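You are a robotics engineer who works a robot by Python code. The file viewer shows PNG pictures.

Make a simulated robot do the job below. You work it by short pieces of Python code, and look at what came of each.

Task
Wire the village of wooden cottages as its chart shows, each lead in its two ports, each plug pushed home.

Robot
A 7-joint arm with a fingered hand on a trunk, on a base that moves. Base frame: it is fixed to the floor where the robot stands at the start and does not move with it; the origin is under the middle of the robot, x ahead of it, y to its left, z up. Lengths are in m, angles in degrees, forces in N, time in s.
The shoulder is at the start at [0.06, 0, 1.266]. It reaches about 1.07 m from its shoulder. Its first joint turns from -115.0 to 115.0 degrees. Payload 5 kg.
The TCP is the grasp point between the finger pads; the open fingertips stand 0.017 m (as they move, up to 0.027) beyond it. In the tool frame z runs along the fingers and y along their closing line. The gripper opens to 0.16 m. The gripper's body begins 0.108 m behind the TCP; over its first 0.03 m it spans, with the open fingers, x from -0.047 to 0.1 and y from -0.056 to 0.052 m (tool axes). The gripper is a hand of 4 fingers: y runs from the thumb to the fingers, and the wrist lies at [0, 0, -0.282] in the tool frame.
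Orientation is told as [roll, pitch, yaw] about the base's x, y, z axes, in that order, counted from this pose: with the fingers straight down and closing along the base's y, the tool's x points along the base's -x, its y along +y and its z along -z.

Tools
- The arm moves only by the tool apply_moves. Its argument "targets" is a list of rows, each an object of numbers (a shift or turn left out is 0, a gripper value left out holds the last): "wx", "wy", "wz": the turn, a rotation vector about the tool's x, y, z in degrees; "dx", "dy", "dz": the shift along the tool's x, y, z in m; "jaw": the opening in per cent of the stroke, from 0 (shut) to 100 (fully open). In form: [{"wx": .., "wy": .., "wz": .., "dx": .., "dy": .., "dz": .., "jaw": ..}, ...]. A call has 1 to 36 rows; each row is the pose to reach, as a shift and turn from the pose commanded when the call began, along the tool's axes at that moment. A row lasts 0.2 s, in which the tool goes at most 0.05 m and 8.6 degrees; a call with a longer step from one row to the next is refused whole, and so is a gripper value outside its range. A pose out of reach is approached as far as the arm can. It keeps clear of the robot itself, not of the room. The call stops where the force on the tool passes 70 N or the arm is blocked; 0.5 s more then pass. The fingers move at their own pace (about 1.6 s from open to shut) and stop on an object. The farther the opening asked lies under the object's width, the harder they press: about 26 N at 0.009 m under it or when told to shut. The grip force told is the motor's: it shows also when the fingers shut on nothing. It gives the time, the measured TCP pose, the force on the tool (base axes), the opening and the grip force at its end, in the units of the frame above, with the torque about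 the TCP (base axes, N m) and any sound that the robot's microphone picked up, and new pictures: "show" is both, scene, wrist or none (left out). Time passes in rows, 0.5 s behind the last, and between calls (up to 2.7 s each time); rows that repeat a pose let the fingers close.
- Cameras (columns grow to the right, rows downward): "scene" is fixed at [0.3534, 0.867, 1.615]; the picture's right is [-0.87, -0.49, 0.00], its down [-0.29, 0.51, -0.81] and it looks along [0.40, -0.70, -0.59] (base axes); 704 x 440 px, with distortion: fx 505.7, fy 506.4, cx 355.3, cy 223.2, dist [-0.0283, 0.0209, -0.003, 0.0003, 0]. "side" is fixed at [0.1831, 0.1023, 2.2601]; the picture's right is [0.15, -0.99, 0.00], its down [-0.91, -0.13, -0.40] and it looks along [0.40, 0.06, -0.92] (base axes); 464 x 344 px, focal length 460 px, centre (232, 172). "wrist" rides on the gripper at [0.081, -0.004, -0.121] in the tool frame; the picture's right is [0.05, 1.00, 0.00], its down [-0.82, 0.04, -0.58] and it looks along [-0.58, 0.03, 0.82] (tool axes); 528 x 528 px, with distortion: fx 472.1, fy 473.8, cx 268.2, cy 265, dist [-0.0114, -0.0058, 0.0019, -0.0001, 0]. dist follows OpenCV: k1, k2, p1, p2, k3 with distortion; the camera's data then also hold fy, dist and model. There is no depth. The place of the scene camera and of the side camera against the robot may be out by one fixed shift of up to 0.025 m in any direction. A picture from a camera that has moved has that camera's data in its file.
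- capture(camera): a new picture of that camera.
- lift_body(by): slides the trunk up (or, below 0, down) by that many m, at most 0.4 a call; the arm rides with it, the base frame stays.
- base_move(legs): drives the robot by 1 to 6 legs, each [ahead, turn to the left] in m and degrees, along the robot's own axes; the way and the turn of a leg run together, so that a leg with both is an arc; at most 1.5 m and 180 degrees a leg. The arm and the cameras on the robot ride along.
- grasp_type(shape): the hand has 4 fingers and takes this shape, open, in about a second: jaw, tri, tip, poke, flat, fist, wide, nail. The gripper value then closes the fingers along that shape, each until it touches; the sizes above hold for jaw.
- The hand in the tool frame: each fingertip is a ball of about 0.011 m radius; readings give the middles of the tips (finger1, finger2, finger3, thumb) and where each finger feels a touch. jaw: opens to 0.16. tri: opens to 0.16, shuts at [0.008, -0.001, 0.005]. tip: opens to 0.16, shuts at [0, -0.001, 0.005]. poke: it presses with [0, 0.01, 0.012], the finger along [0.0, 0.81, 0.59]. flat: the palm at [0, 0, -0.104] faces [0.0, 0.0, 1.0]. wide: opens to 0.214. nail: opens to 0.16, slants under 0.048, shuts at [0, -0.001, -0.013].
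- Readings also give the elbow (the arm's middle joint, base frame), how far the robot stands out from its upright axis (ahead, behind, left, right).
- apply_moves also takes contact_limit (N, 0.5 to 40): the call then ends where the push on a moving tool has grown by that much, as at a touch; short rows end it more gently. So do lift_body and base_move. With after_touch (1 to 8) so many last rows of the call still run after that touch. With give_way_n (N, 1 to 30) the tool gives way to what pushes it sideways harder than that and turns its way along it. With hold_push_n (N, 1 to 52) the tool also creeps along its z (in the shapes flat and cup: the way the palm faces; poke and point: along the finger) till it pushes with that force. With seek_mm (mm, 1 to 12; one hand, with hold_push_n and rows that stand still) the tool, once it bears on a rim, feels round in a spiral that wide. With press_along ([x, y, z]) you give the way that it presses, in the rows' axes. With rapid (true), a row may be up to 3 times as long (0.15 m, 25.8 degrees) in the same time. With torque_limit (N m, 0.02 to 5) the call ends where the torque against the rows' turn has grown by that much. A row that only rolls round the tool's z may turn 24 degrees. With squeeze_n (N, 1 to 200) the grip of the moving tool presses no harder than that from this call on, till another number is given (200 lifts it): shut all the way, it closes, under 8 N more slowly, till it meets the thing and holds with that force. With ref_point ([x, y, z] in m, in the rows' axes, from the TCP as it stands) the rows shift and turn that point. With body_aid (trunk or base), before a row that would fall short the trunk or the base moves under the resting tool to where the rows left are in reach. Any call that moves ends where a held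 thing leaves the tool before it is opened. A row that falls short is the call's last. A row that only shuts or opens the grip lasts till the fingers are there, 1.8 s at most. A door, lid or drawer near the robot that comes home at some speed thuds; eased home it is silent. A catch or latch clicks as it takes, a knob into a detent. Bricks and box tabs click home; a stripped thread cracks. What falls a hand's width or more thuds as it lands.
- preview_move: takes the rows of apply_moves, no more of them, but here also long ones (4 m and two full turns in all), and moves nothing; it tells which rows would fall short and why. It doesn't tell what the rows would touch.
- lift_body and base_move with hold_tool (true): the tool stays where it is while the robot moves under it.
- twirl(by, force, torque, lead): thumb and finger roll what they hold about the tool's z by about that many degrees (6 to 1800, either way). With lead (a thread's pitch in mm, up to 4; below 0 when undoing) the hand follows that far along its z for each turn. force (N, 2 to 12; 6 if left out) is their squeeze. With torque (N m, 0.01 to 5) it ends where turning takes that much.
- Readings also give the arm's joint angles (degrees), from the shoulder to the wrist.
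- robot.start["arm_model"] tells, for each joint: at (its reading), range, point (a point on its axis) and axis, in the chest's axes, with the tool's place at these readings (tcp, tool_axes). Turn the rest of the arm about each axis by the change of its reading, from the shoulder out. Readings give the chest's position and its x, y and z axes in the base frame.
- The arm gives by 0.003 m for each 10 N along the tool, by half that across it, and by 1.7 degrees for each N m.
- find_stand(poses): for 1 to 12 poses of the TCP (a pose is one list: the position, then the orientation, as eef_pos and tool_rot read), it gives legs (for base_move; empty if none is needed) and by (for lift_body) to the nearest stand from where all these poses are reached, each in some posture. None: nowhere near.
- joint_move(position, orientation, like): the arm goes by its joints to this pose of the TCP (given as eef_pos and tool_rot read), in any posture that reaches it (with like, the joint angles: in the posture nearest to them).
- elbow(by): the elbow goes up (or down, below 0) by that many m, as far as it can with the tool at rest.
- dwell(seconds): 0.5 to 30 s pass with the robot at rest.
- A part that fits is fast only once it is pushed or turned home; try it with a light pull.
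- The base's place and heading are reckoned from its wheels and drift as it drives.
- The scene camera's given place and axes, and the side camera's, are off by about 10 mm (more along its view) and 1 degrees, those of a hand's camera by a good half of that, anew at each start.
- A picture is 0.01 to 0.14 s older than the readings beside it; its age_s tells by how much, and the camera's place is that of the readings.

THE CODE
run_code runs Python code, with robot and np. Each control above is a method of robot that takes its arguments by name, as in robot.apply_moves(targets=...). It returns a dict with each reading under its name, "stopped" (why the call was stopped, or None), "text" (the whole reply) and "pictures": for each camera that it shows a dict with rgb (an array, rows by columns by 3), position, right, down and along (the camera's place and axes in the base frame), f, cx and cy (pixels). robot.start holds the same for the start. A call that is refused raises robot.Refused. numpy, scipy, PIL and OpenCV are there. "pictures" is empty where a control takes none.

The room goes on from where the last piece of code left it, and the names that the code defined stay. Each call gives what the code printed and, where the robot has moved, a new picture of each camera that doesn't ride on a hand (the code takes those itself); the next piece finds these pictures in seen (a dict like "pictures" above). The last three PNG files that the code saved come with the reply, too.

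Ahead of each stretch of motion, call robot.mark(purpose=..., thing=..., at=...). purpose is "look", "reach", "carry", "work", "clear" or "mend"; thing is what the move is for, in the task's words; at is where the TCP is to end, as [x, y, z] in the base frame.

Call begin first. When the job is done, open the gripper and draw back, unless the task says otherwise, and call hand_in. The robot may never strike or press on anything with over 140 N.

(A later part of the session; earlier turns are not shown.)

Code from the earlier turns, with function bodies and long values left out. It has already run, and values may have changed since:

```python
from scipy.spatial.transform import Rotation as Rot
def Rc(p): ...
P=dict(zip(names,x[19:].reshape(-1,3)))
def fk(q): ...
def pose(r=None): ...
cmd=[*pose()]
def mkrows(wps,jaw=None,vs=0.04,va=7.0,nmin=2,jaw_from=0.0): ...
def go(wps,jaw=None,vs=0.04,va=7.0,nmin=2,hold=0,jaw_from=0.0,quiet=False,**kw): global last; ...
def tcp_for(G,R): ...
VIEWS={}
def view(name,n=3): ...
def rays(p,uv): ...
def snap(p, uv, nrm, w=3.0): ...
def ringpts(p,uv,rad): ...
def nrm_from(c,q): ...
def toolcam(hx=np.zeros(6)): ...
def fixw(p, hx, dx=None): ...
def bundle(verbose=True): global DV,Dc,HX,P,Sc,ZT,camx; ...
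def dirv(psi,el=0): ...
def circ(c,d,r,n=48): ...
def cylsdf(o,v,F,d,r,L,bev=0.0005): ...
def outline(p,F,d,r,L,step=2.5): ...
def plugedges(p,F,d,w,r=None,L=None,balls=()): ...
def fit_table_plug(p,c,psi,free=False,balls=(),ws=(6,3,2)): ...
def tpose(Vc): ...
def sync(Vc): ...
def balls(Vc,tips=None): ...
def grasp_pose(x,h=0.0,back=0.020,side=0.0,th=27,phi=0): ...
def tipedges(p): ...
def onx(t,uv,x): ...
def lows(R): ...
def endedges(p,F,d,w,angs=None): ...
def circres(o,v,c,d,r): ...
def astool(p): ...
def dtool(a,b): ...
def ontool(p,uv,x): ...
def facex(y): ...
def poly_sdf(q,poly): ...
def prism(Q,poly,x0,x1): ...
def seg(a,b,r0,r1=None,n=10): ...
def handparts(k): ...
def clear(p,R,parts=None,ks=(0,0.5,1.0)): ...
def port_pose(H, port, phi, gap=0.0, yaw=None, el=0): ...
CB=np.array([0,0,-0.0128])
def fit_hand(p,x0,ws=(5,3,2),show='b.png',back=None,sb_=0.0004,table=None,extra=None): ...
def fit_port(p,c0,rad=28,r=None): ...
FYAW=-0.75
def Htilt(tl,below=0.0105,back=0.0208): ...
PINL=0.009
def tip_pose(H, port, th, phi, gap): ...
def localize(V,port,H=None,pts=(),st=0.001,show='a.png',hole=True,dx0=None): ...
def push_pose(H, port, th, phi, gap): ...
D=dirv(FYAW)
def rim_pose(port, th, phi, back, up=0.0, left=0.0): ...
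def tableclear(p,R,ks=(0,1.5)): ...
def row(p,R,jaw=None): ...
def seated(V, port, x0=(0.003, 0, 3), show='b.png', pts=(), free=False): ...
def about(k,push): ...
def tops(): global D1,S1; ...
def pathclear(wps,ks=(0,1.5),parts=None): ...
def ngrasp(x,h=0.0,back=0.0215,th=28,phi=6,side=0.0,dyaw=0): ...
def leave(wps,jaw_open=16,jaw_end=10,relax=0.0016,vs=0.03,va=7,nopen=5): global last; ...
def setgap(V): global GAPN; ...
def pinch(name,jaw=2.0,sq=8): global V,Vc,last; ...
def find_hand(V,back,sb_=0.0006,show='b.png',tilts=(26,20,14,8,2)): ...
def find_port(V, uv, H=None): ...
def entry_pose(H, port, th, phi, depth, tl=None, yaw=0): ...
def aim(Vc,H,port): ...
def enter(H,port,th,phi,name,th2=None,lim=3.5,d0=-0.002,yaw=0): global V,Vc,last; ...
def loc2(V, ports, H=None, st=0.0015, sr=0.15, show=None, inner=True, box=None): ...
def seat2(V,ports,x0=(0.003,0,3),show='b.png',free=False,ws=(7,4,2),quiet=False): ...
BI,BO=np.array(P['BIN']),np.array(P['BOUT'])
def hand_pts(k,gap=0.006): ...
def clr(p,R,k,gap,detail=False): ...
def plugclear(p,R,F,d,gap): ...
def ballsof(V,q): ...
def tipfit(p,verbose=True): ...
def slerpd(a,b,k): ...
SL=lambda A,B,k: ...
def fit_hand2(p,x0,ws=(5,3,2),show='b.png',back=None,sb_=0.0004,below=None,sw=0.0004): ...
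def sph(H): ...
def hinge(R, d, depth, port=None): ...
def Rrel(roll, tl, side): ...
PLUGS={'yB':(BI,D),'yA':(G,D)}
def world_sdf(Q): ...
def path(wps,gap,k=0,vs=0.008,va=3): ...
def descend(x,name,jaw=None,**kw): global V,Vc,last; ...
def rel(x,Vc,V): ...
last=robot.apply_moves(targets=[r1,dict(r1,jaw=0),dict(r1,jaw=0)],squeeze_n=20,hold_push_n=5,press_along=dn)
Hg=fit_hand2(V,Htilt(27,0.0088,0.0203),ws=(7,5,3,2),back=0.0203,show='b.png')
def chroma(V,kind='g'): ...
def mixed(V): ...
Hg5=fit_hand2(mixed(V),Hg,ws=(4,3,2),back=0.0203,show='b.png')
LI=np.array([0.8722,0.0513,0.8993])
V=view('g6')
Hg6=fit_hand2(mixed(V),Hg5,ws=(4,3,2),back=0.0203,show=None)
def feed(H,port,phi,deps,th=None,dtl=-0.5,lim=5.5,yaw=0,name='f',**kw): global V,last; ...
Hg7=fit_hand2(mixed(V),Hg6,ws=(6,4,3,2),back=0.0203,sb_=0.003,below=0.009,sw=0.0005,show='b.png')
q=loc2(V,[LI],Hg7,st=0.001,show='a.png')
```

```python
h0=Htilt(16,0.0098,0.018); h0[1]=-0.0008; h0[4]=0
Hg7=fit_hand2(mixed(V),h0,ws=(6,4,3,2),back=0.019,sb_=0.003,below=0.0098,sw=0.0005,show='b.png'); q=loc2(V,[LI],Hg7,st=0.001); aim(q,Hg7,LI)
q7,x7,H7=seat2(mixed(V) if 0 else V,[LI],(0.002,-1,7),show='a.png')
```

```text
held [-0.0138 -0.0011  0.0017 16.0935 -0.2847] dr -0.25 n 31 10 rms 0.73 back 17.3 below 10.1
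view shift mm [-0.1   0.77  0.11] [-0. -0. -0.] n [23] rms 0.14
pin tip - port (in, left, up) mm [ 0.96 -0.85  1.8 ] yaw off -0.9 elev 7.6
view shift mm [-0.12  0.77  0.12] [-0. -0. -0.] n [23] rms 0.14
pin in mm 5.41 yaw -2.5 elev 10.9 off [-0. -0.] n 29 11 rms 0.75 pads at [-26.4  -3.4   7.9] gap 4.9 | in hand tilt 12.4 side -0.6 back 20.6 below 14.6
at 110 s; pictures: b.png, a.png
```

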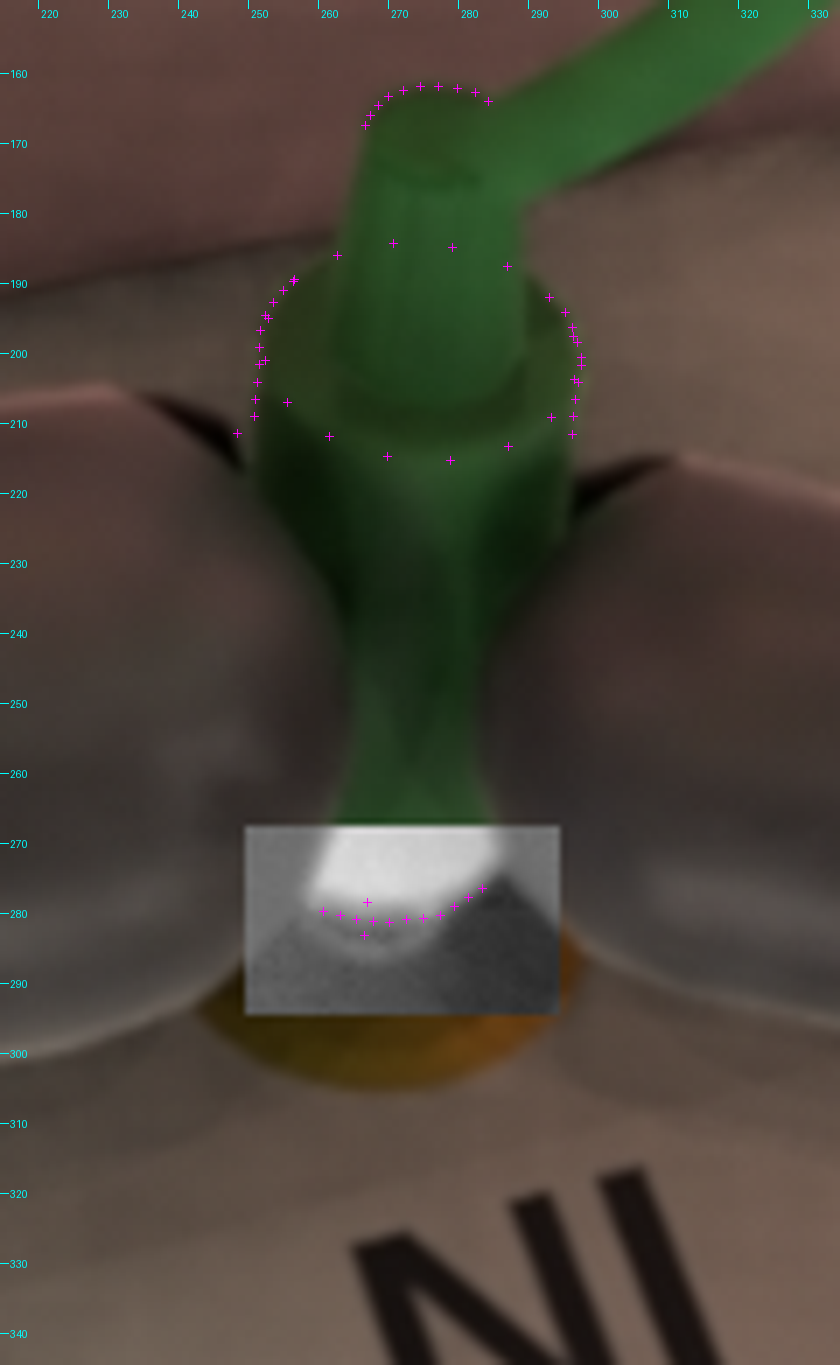

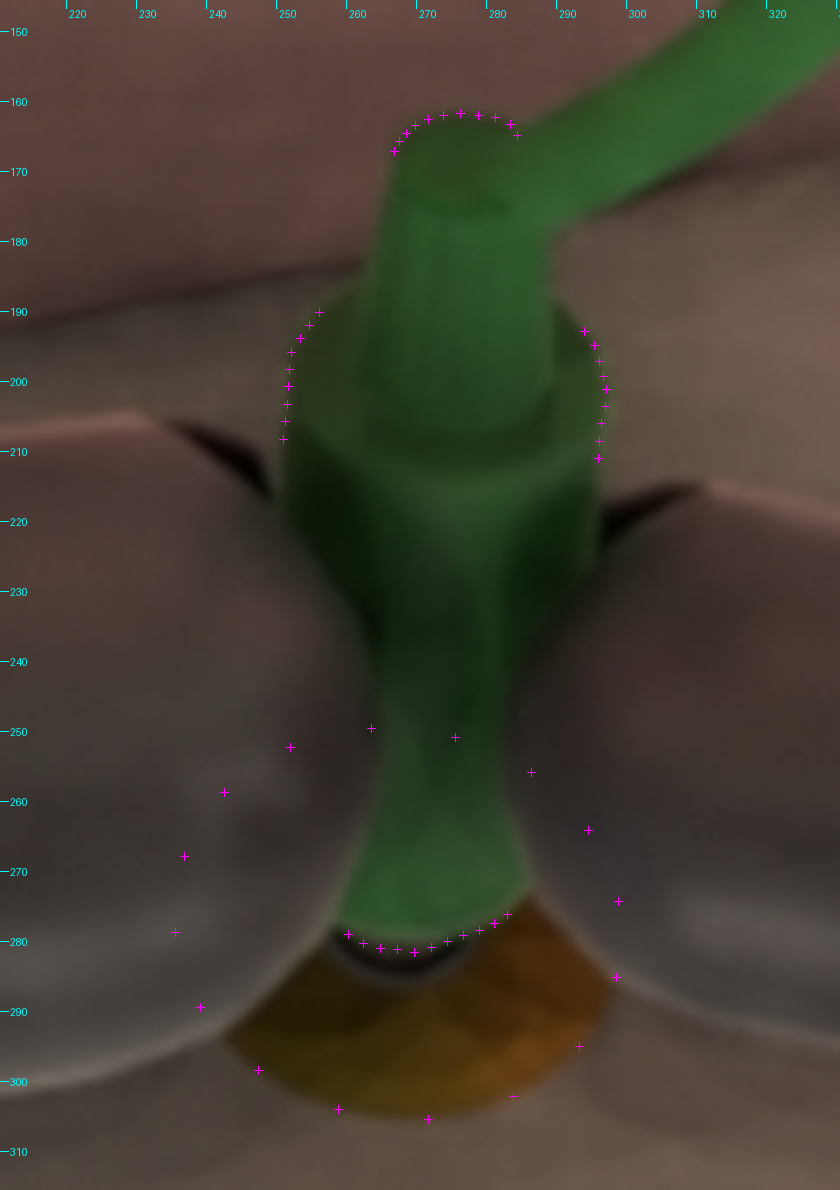

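```python
def mixed(V,box=(250,268,295,295)):
    q=dict(V); im=V['rgb'].astype(float)+6; g=(im[...,1]-np.maximum(im[...,0],im[...,2]))/(im[...,1]+im[...,0])
    c=np.repeat(np.clip(128+np.clip(g,0.0,0.2)*500,0,255)[...,None],3,2).astype(np.uint8); o=V['rgb'].copy(); o[box[1]:box[3],box[0]:box[2]]=c[box[1]:box[3],box[0]:box[2]]; q['rgb']=o; return q
Hg7=fit_hand2(mixed(V),Hg7,ws=(4,3,2),back=0.019,sb_=0.003,below=0.0109,sw=0.0002,show='b.png'); q=loc2(V,[LI],Hg7,st=0.001); aim(q,Hg7,LI)
p,R=tpose(q); S0=p+R@sph(Hg7); print('round end - port',(S0-LI)*1000)
R1=Rrel(20,Hg7[3]-1.0,-0.8); print(clr(S0+D*0.003-R1@sph(Hg7),R1,1.5,0.006,True), 'elev then',np.degrees(np.arcsin((R1@dtool(*Hg7[3:]))[2])))
```

```text
held [-0.0141 -0.0013  0.0027 16.2725 -0.8574] dr -0.25 n 30 10 rms 0.46 back 17.9 below 10.9
view shift mm [-0.1   0.77  0.11] [-0. -0. -0.] n [23] rms 0.14
pin tip - port (in, left, up) mm [ 1.67 -0.86  0.94] yaw off -1.3 elev 7.2
round end - port [-0.9704 -0.7824  0.6028]
[('th-lh', 9.2), ('f2-lh', 10.8), ('f3-tower', 12.9), ('palm-tower', 14.5)] elev then -0.959273829057908
at 110 s; pictures: b.png
```

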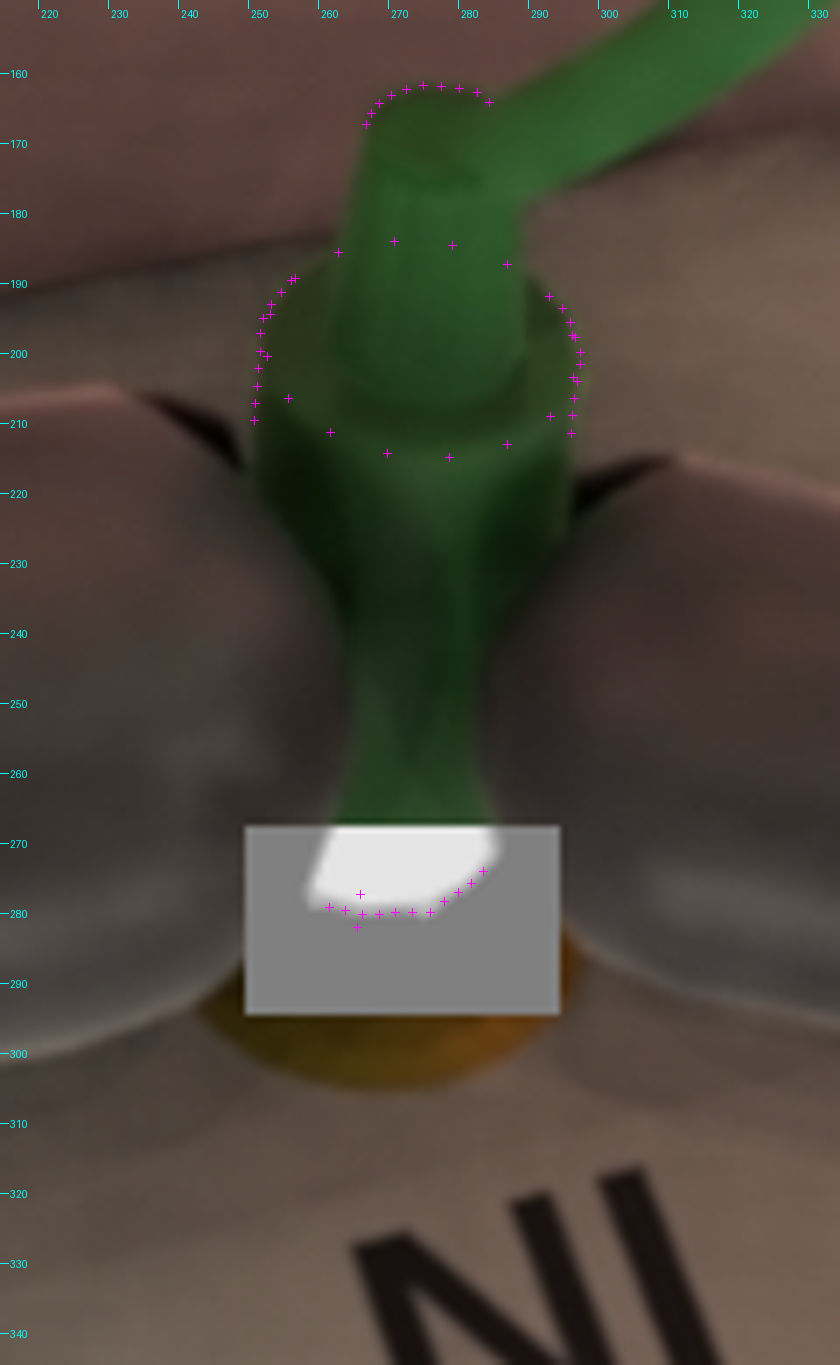

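```python
sync(q); St=sph(Hg7); S1_=S0+[0,-0.0002,-0.0002]
ps=[(S1_+D*s_-SL(R,R1,k)@St,SL(R,R1,k)) for k,s_ in((0.5,0.0006),(1,0.0015),(1,0.003),(1,0.0045),(1,0.0058))]
last=robot.apply_moves(targets=[row(*q_) for q_ in ps],contact_limit=11); print(last['text']); cmd[:]=ps[-1]
V=view('g8'); Hg8=fit_hand2(mixed(V),Hg7,ws=(7,5,3,2),back=0.017,sb_=0.003,below=0.0109,sw=0.0003,show='b.png'); q=loc2(V,[LI],Hg8,st=0.001,show='a.png'); aim(q,Hg8,LI)
```

```text
time_s: 111.9
eef_pos: [0.854, 0.0521, 0.8986]
tool_rot: [20.9, -14.4, -5.5]
wrist_force: [-5.6, -1.4, -1.7]
wrist_torque: [0.01, 0.03, -0.04]
opening: 0.0005
finger_force: 19.9
shape: nail
fingertips: [[0.0303, 0.1021, 0.0017], [-0.0005, 0.0107, -0.0107], [-0.0291, 0.0942, 0.0042], [0.0003, -0.0152, -0.0122]]
touch: [-, [0.0017, 0.0044, -0.0006], -, [-0.0004, -0.0083, -0.0001]]
joint angles: [21.5, 78.3, 42.1, 54.4, -40.1, 49.6, -96.7]
elbow: [0.4283, -0.1167, 1.3183]
joints allow a turn about the tool's z of: [310.0, -80.0]
trunk travel left (down, up): [-0.876, 0.114]
robot x, y, heading: [-0.0001, -0.0023, -0.2]
stands out: [0.899, 0.302, 0.345, 0.345]
chest position: [-0.0017, -0.0, 1.2668]
chest axes: [[1.0, 0.0, 0.0003], [0.0, 1.0, 0.0001], [-0.0003, -0.0001, 1.0]]
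held [-0.0115 -0.0018  0.0012 13.4427 -0.1307] dr -0.19 n 34 10 rms 0.56 back 14.5 below 11.0
view shift mm [ 0.2  -1.    0.02] [-0. -0.  0.] n [17] rms 0.17
pin tip - port (in, left, up) mm [ 3.51 -0.78  1.  ] yaw off 0.1 elev 1.9
at 112 s; pictures: scene, side, b.png, a.png
```

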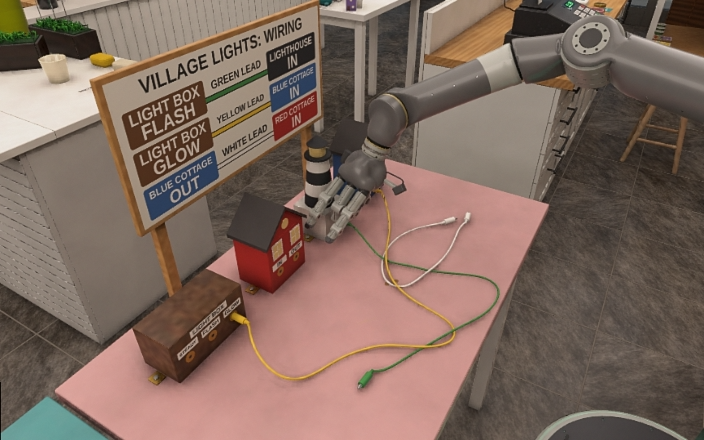

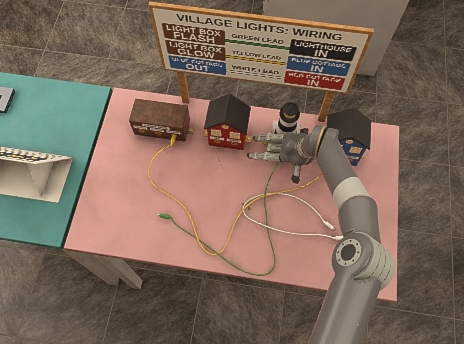

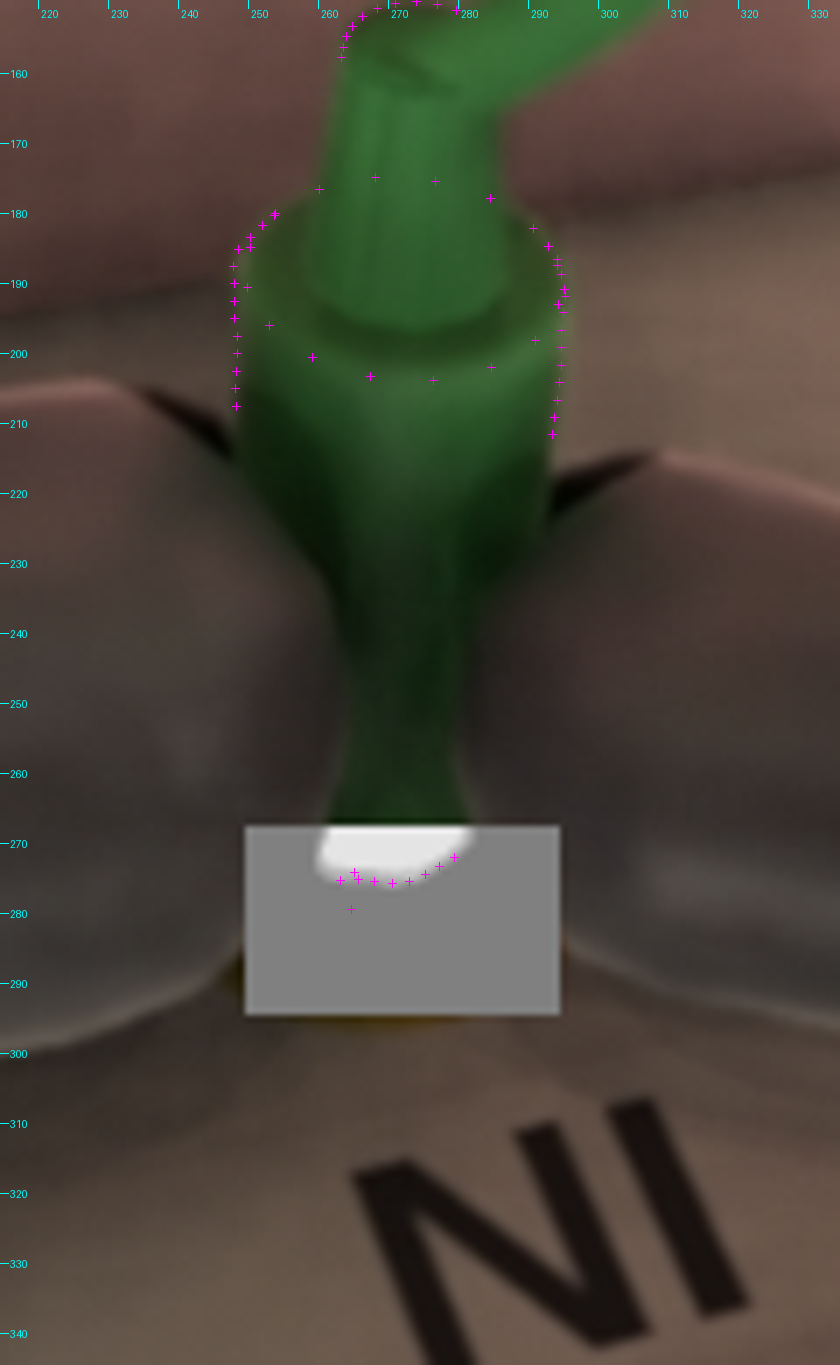

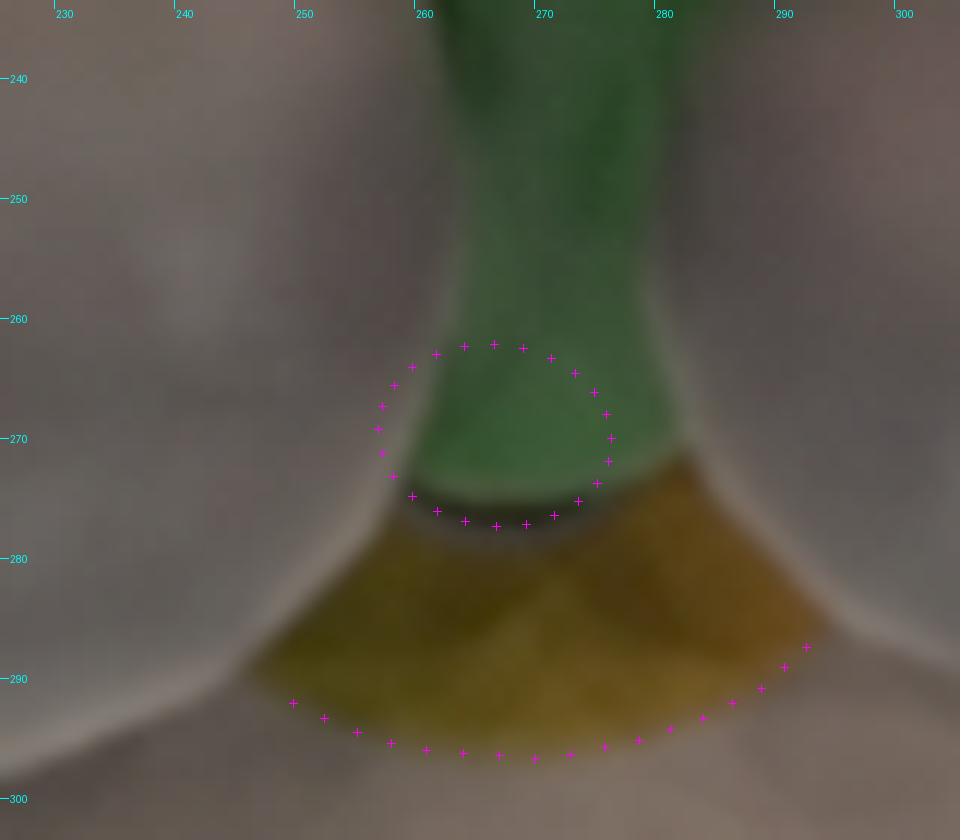

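```python
p,R=tpose(q); ca=[p+D*0.0032+np.array([0,0.0003,0.0004]),R]   # commanded pose in this picture's frame
cmd[:]=ca
tp,Rp=rim_pose(LI,17,20,0.0265,-0.0022,0.0003); print(clr(tp,Rp,0,0.016,True),clr(tp+D*0.006,Rp,1.5,0.008,True))
robot.mark(purpose='work',thing='push green plug home in lighthouse IN',at=[float(v) for v in tp+D*0.005])
mid=(0.5*(p+tp)+np.array([-0.001,0,0.001]),SL(R,Rp,0.5))
last=robot.apply_moves(targets=[row(p+D*0.0008,R,10),row(p-D*0.001,R,10),row(*mid,10),row(tp,Rp,10)]); print(last['text']); cmd[:]=[tp,Rp]
V=view('g9'); q9,x9,H9=seat2(V,[LI],(0.004,-1,5),show='b.png')
```

```text
[('f3-red', 7.1), ('th-lh', 13.9), ('f2-lh', 15.0), ('th-table', 17.7)] [('th-lh', 7.9), ('f2-lh', 9.0), ('f3-tower', 14.2), ('f3-lh', 14.8)]
time_s: 113.4
eef_pos: [0.8484, 0.0565, 0.8858]
tool_rot: [20.9, -15.8, -6.7]
wrist_force: [-0.3, 0.1, 0.3]
wrist_torque: [0.03, 0.01, -0.02]
opening: 0.0158
finger_force: 0.0
shape: nail
fingertips: [[0.0297, 0.1214, -0.0121], [-0.0002, 0.0193, -0.0104], [-0.03, 0.1198, -0.0101], [-0.0005, -0.0203, -0.0137]]
joint angles: [22.3, 77.4, 41.1, 59.4, -39.9, 43.2, -92.0]
elbow: [0.4275, -0.1205, 1.3218]
joints allow a turn about the tool's z of: [310.0, -90.0]
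trunk travel left (down, up): [-0.876, 0.114]
robot x, y, heading: [0.0, -0.0023, -0.2]
stands out: [0.89, 0.302, 0.345, 0.345]
chest position: [-0.0012, 0.0001, 1.2668]
chest axes: [[1.0, 0.0, -0.0001], [0.0, 1.0, 0.0], [0.0001, 0.0, 1.0]]
view shift mm [ 0.11  0.42 -1.03] [-0.   -0.    0.02] n [52] rms 0.16
pin in mm 5.71 yaw -0.6 elev 5.2 off [0. 0.] n 86 11 rms 0.67 pads at [-28.3   0.8  -2. ] gap 17.5 | in hand tilt 11.8 side 1.1 back 25.1 below 0.9
at 113 s; pictures: scene, side, b.png
```

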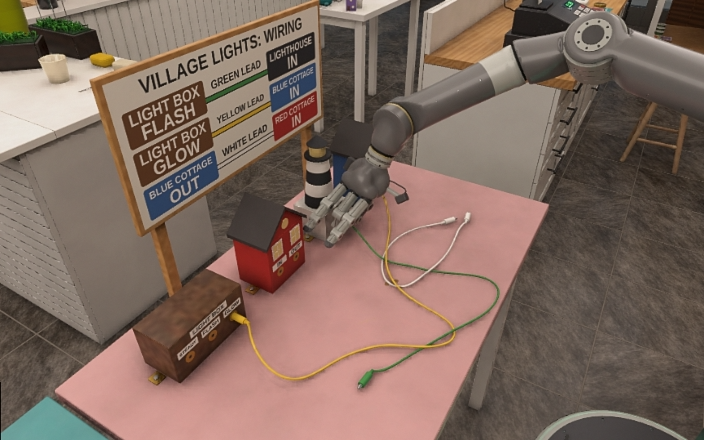

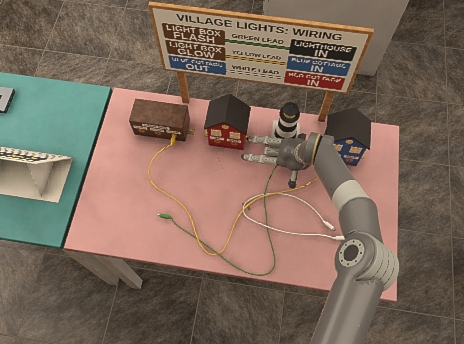

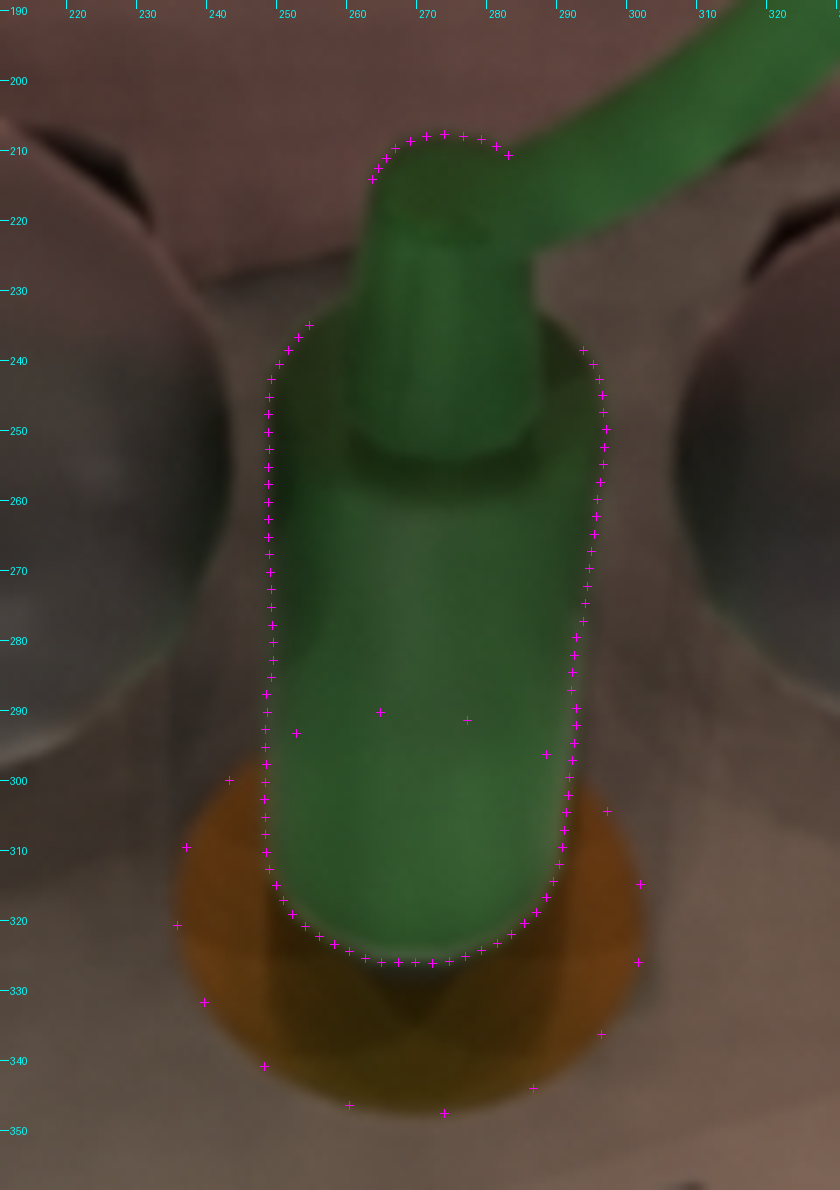

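```python
def home(port,q,x,name,bk=0.0225,extra=0.006,lat=0.0,dbel=-0.0008,R2=None):
    global last,V
    sync(q); p,R=cmd; d=dirv(FYAW+x[1],x[2]); T=port+D*x[0]
    tf=tipfit(VIEWS[list(VIEWS)[-1]]); gc=CB+[0,(tf[0,1]+0.013+tf[1,1]-0.011)/2-0.0003+lat,dbel]
    pc=T-d*(PINL+bk)-R@gc; print('shift before closing mm',((pc-p)*1000).round(1))
    a=np.cross(d,D); rv=a/np.linalg.norm(a)*np.arcsin(np.linalg.norm(a))*0.9; rem=0.009-x[0]+extra
    def about(k,s_): Q=Rot.from_rotvec(rv*k).as_matrix(); return T+Q@(pc-T)+D*s_,Q@R
    ps=[about(0.5,0.0005),about(1,0.0018)]+[about(1,s_) for s_ in np.linspace(0.0018,rem,5)[1:]]
    print('at home',clr(*about(1,0.009-x[0]+0.001),1.5,0.008,True))
    rows=[row(pc,R),row(pc,R,0),row(pc,R,0)]+[row(*q_) for q_ in ps]
    last=robot.apply_moves(targets=rows,contact_limit=20,squeeze_n=200); print(last['text']); cmd[:]=ps[-1]
    V=view(name)
x9[0]=0.0048
home(LI,q9,x9,'g10')
q10,x10,H10=seat2(V,[LI],(0.009,0,0),show='b.png')
```

```text
shift before closing mm [ 2.   0.  -1.5]
at home [('palm-tower', 6.6), ('f3-tower', 7.5), ('th-lh', 8.9), ('f2-lh', 9.5)]
time_s: 115.8
eef_pos: [0.8556, 0.0549, 0.8855]
tool_rot: [20.4, -11.2, -6.1]
wrist_force: [-10.1, -0.3, -0.6]
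wrist_torque: [0.0, -0.14, -0.08]
opening: 0.0071
finger_force: 26.0
shape: nail
fingertips: [[0.0301, 0.0943, 0.0056], [0.0005, 0.0134, -0.0136], [-0.0298, 0.0998, 0.0033], [0.0003, -0.0154, -0.0156]]
touch: [-, [-0.0009, 0.0066, -0.0146], -, [-0.0001, -0.0057, -0.0147]]
joint angles: [18.7, 81.1, 40.9, 48.1, -40.2, 55.4, -98.4]
elbow: [0.4372, -0.1011, 1.2953]
joints allow a turn about the tool's z of: [300.0, -80.0]
trunk travel left (down, up): [-0.876, 0.114]
robot x, y, heading: [-0.0001, -0.0023, -0.2]
stands out: [0.901, 0.302, 0.345, 0.345]
chest position: [-0.0021, 0.0001, 1.2668]
chest axes: [[1.0, 0.0001, 0.0006], [-0.0001, 1.0, 0.0], [-0.0006, 0.0, 1.0]]
heard: snap
view shift mm [-0.31 -0.41 -0.44] [ 0.  0. -0.] n [46] rms 0.2
pin in mm 9.57 yaw -0.5 elev -0.8 off [-0.  0.] n 40 11 rms 0.67 pads at [-21.1   0.8  -1.8] gap 7.0 | in hand tilt 13.0 side 0.2 back 21.7 below -2.3
at 116 s; pictures: scene, side, b.png
```

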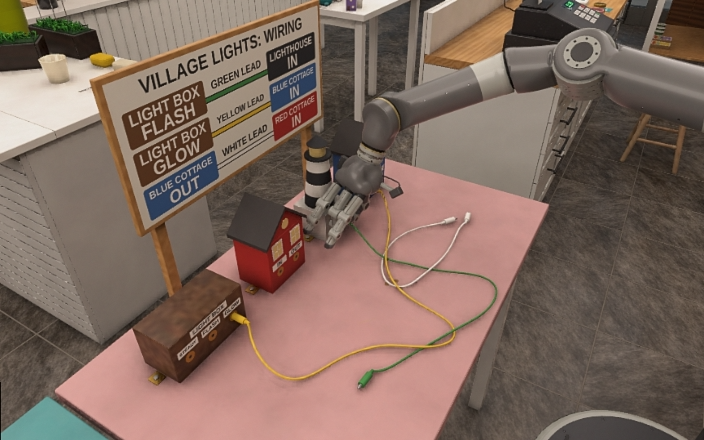

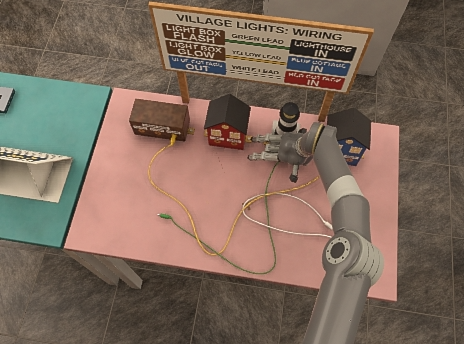

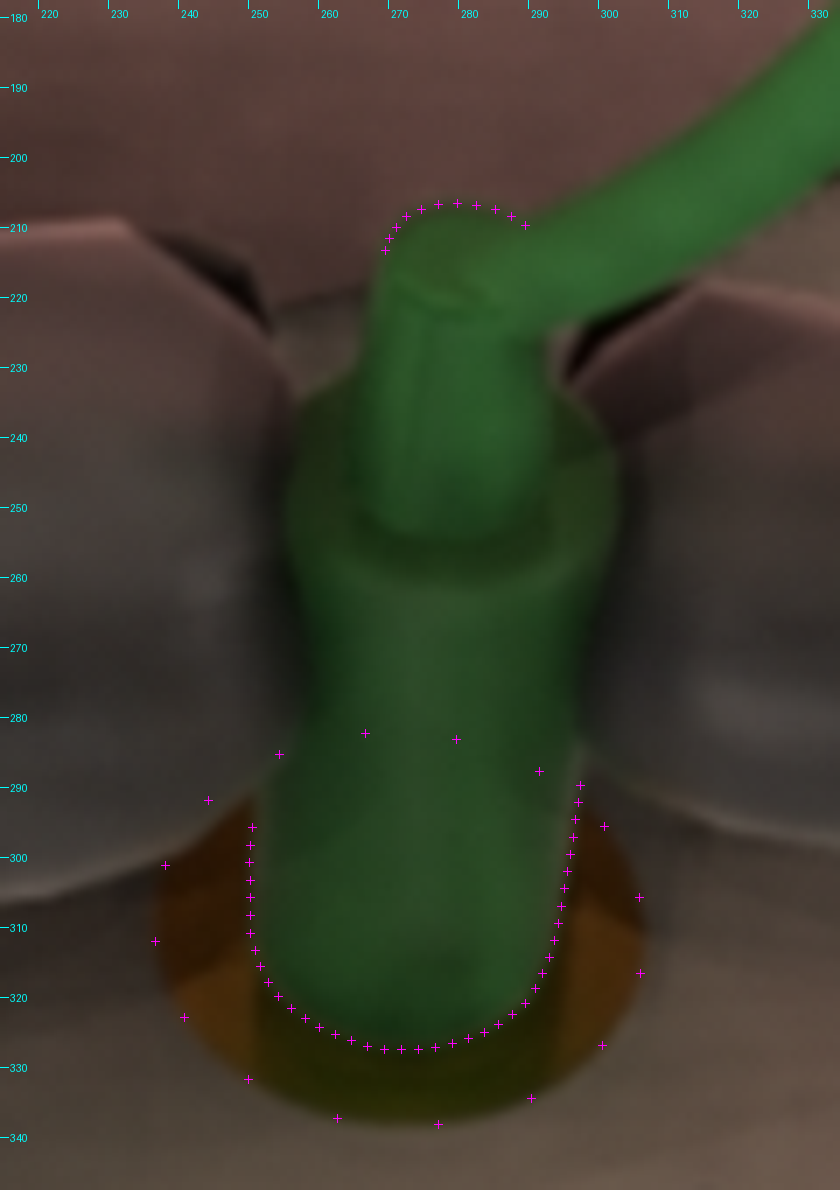

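```python
robot.mark(purpose='work',thing='light pull on green plug in lighthouse IN',at=[float(v) for v in tpose(q10)[0]])
go([(cmd[0]-D*0.0068,cmd[1])],vs=0.004,hold=2)
V=view('g11'); q11,x11,H11=seat2(V,[LI],(0.009,0,0),show=None); tops()
PLUGS['gA']=(LI,D)
```

```text
4 rows time_s: 116.7
eef_pos: [0.8542, 0.0564, 0.8858]
tool_rot: [20.4, -11.3, -6.0]
wrist_force: [3.8, -0.1, -2.1]
mean force: [3.57, -0.6, -1.75]
wrist_torque: [0.05, 0.05, 0.03]
opening: 0.0066
finger_force: 26.1
shape: nail
fingertips: [[0.0301, 0.0943, 0.0056], [0.0005, 0.0134, -0.0136], [-0.0309, 0.0976, 0.0035], [0.0003, -0.0154, -0.0156]]
touch: [-, [-0.0009, 0.0057, -0.0155], -, [0.0005, -0.0065, -0.0154]]
joint angles: [19.1, 80.3, 40.9, 49.5, -40.1, 54.5, -97.8]
elbow: [0.4339, -0.1032, 1.3054]
joints allow a turn about the tool's z of: [300.0, -80.0]
trunk travel left (down, up): [-0.876, 0.114]
robot x, y, heading: [0.0002, -0.0023, -0.2]
stands out: [0.9, 0.302, 0.345, 0.345]
chest position: [0.0007, -0.0005, 1.267]
chest axes: [[1.0, -0.0001, -0.0006], [0.0001, 1.0, 0.0], [0.0006, 0.0, 1.0]]
err mm [ 2.3469  0.2367 -0.7328]
view shift mm [-0.31  1.57  0.39] [0. 0. 0.] n [41] rms 0.14
pin in mm 8.88 yaw 0.3 elev -3.3 off [-0.  0.] n 40 11 rms 0.7 pads at [-21.9   0.9  -0.6] gap 7.5 | in hand tilt 15.6 side 0.1 back 21.7 below -2.6
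at 117 s; pictures: scene, side, a.png, b.png
```

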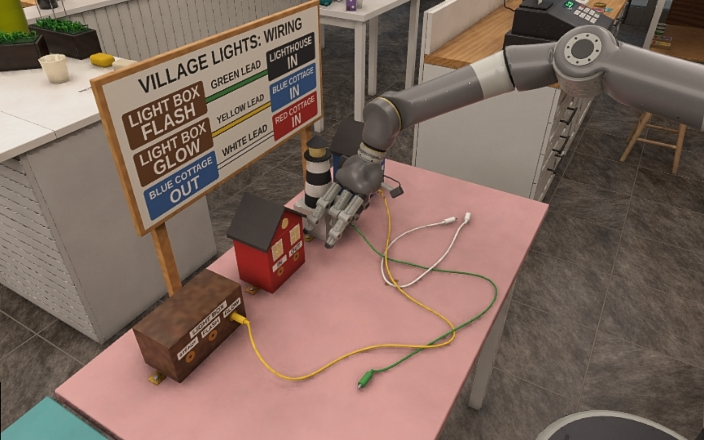

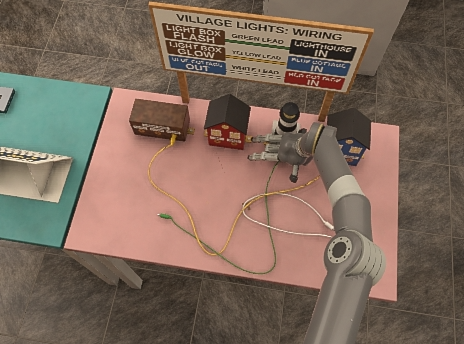

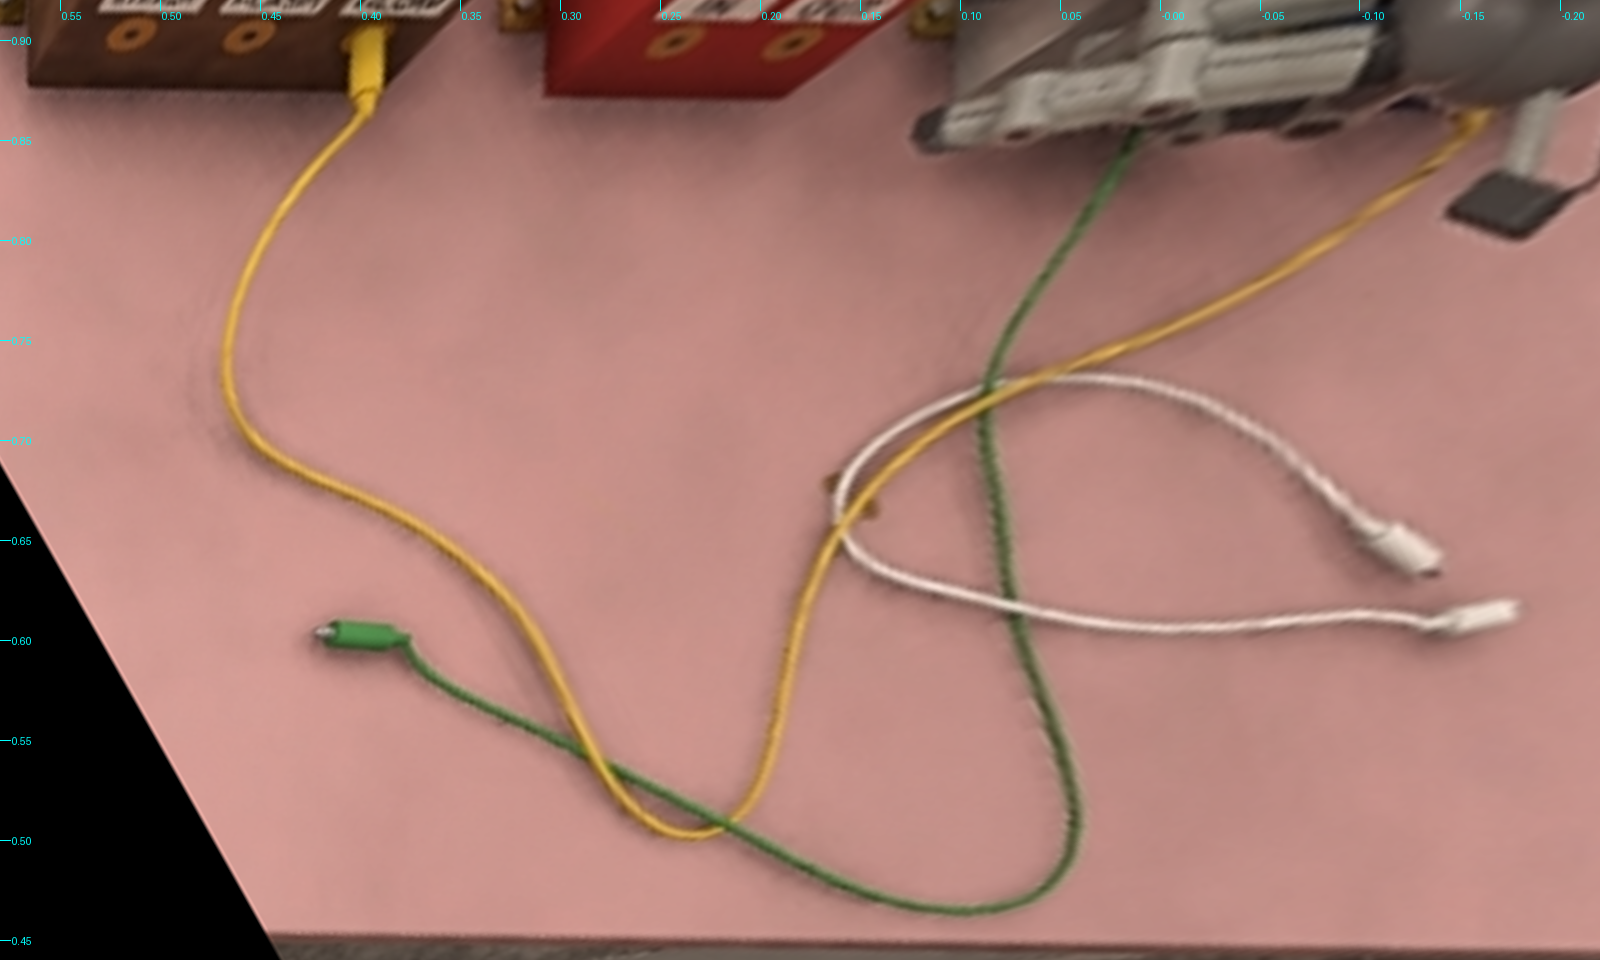

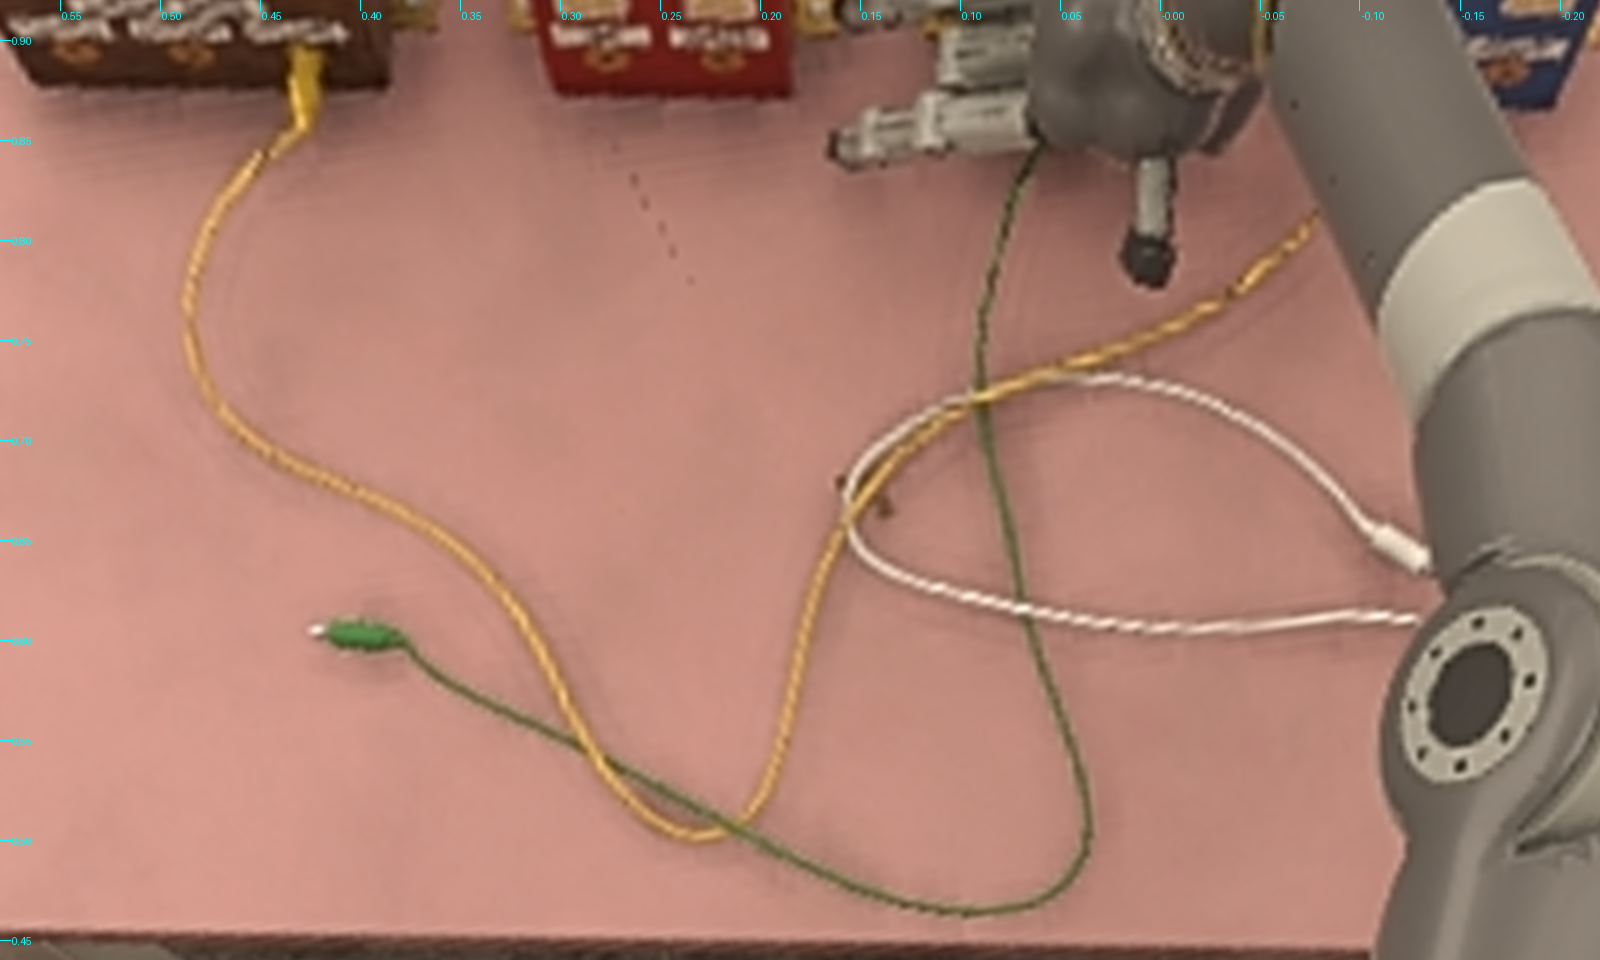

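```python
RI=np.array(P['RIN'])
def grip_pose(port,ro,tl,sd,dist,up,lat=-0.0007):
    # ball centres 'dist' before the ring and 'up' above the axis (in the hand's sense)
    R=Rrel(ro,tl,sd); u=R@np.array([-np.sin(np.radians(tl)),0,-np.cos(np.radians(tl))])
    return port-D*dist+u*up-R@(CB+[0,lat,0]),R
def table(port,dist,up,k,gap,rolls,tilts,sides):
    for tl in tilts:
        for sd in sides:
            print('tilt',tl,'side',sd,' '.join('%d:%s %.0f'%((ro,)+clr(*grip_pose(port,ro,tl,sd,dist,up),k,gap)) for ro in rolls))
print('BOUT entry'); table(BO,0.022,0.0105,1.5,0.005,(-4,0,4,8),(20,26),(0,-6,-10,-14,6))
print('BOUT push'); table(BO,0.022,-0.001,1.5,0.008,(0,4,8,14),(26,32),(0,-6,-10,-14,6))
```

```text
BOUT entry
tilt 20 side 0 -4:f3-blue -12 0:f3-blue -13 4:f3-blue -14 8:f3-blue -15
tilt 20 side -6 -4:f3-blue -4 0:f3-blue -5 4:f3-blue -6 8:f3-blue -7
tilt 20 side -10 -4:f3-blue 2 0:f3-blue 1 4:f3-blue 0 8:f3-blue -1
tilt 20 side -14 -4:palm-blueroof 0 0:palm-blueroof 2 4:palm-blueroof 4 8:th-blue 4
tilt 20 side 6 -4:f3-blue -18 0:f3-blue -19 4:f3-blue -20 8:f3-blue -22
tilt 26 side 0 -4:f3-blue -10 0:f3-blue -12 4:f3-blue -13 8:f3-blue -14
tilt 26 side -6 -4:f3-blue -3 0:f3-blue -4 4:f3-blue -5 8:f3-blue -6
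tilt 26 side -10 -4:f3-blue 2 0:f3-blue 2 4:f3-blue 1 8:f3-blue -0
tilt 26 side -14 -4:f1-table 3 0:th-blue 5 4:th-blue 5 8:th-blue 5
tilt 26 side 6 -4:f3-blue -16 0:f3-blue -17 4:f3-blue -19 8:f3-blue -20
BOUT push
tilt 26 side 0 0:f3-blue -12 4:f3-blue -12 8:f3-blue -13 14:f3-blue -15
tilt 26 side -6 0:f3-blue -4 4:f3-blue -5 8:f3-blue -6 14:f3-blue -7
tilt 26 side -10 0:f1-table -2 4:f3-blue 1 8:f3-blue 0 14:f3-blue -1
tilt 26 side -14 0:f1-table -2 4:f2-yB 4 8:th-blue 4 14:th-blue 4
tilt 26 side 6 0:f3-blue -17 4:f3-blue -18 8:f3-blue -19 14:f3-blue -21
tilt 32 side 0 0:f3-blue -11 4:f3-blue -11 8:f3-blue -13 14:f3-blue -14
tilt 32 side -6 0:f1-table -4 4:f3-blue -4 8:f3-blue -5 14:f3-blue -7
tilt 32 side -10 0:f1-table -4 4:f3-blue 2 8:f3-blue 1 14:f3-blue -1
tilt 32 side -14 0:f1-table -4 4:f1-table 2 8:th-blue 5 14:th-blue 5
tilt 32 side 6 0:f3-blue -16 4:f3-blue -17 8:f3-blue -18 14:f3-blue -20
at 117 s; pictures: none, as the robot has not moved
```

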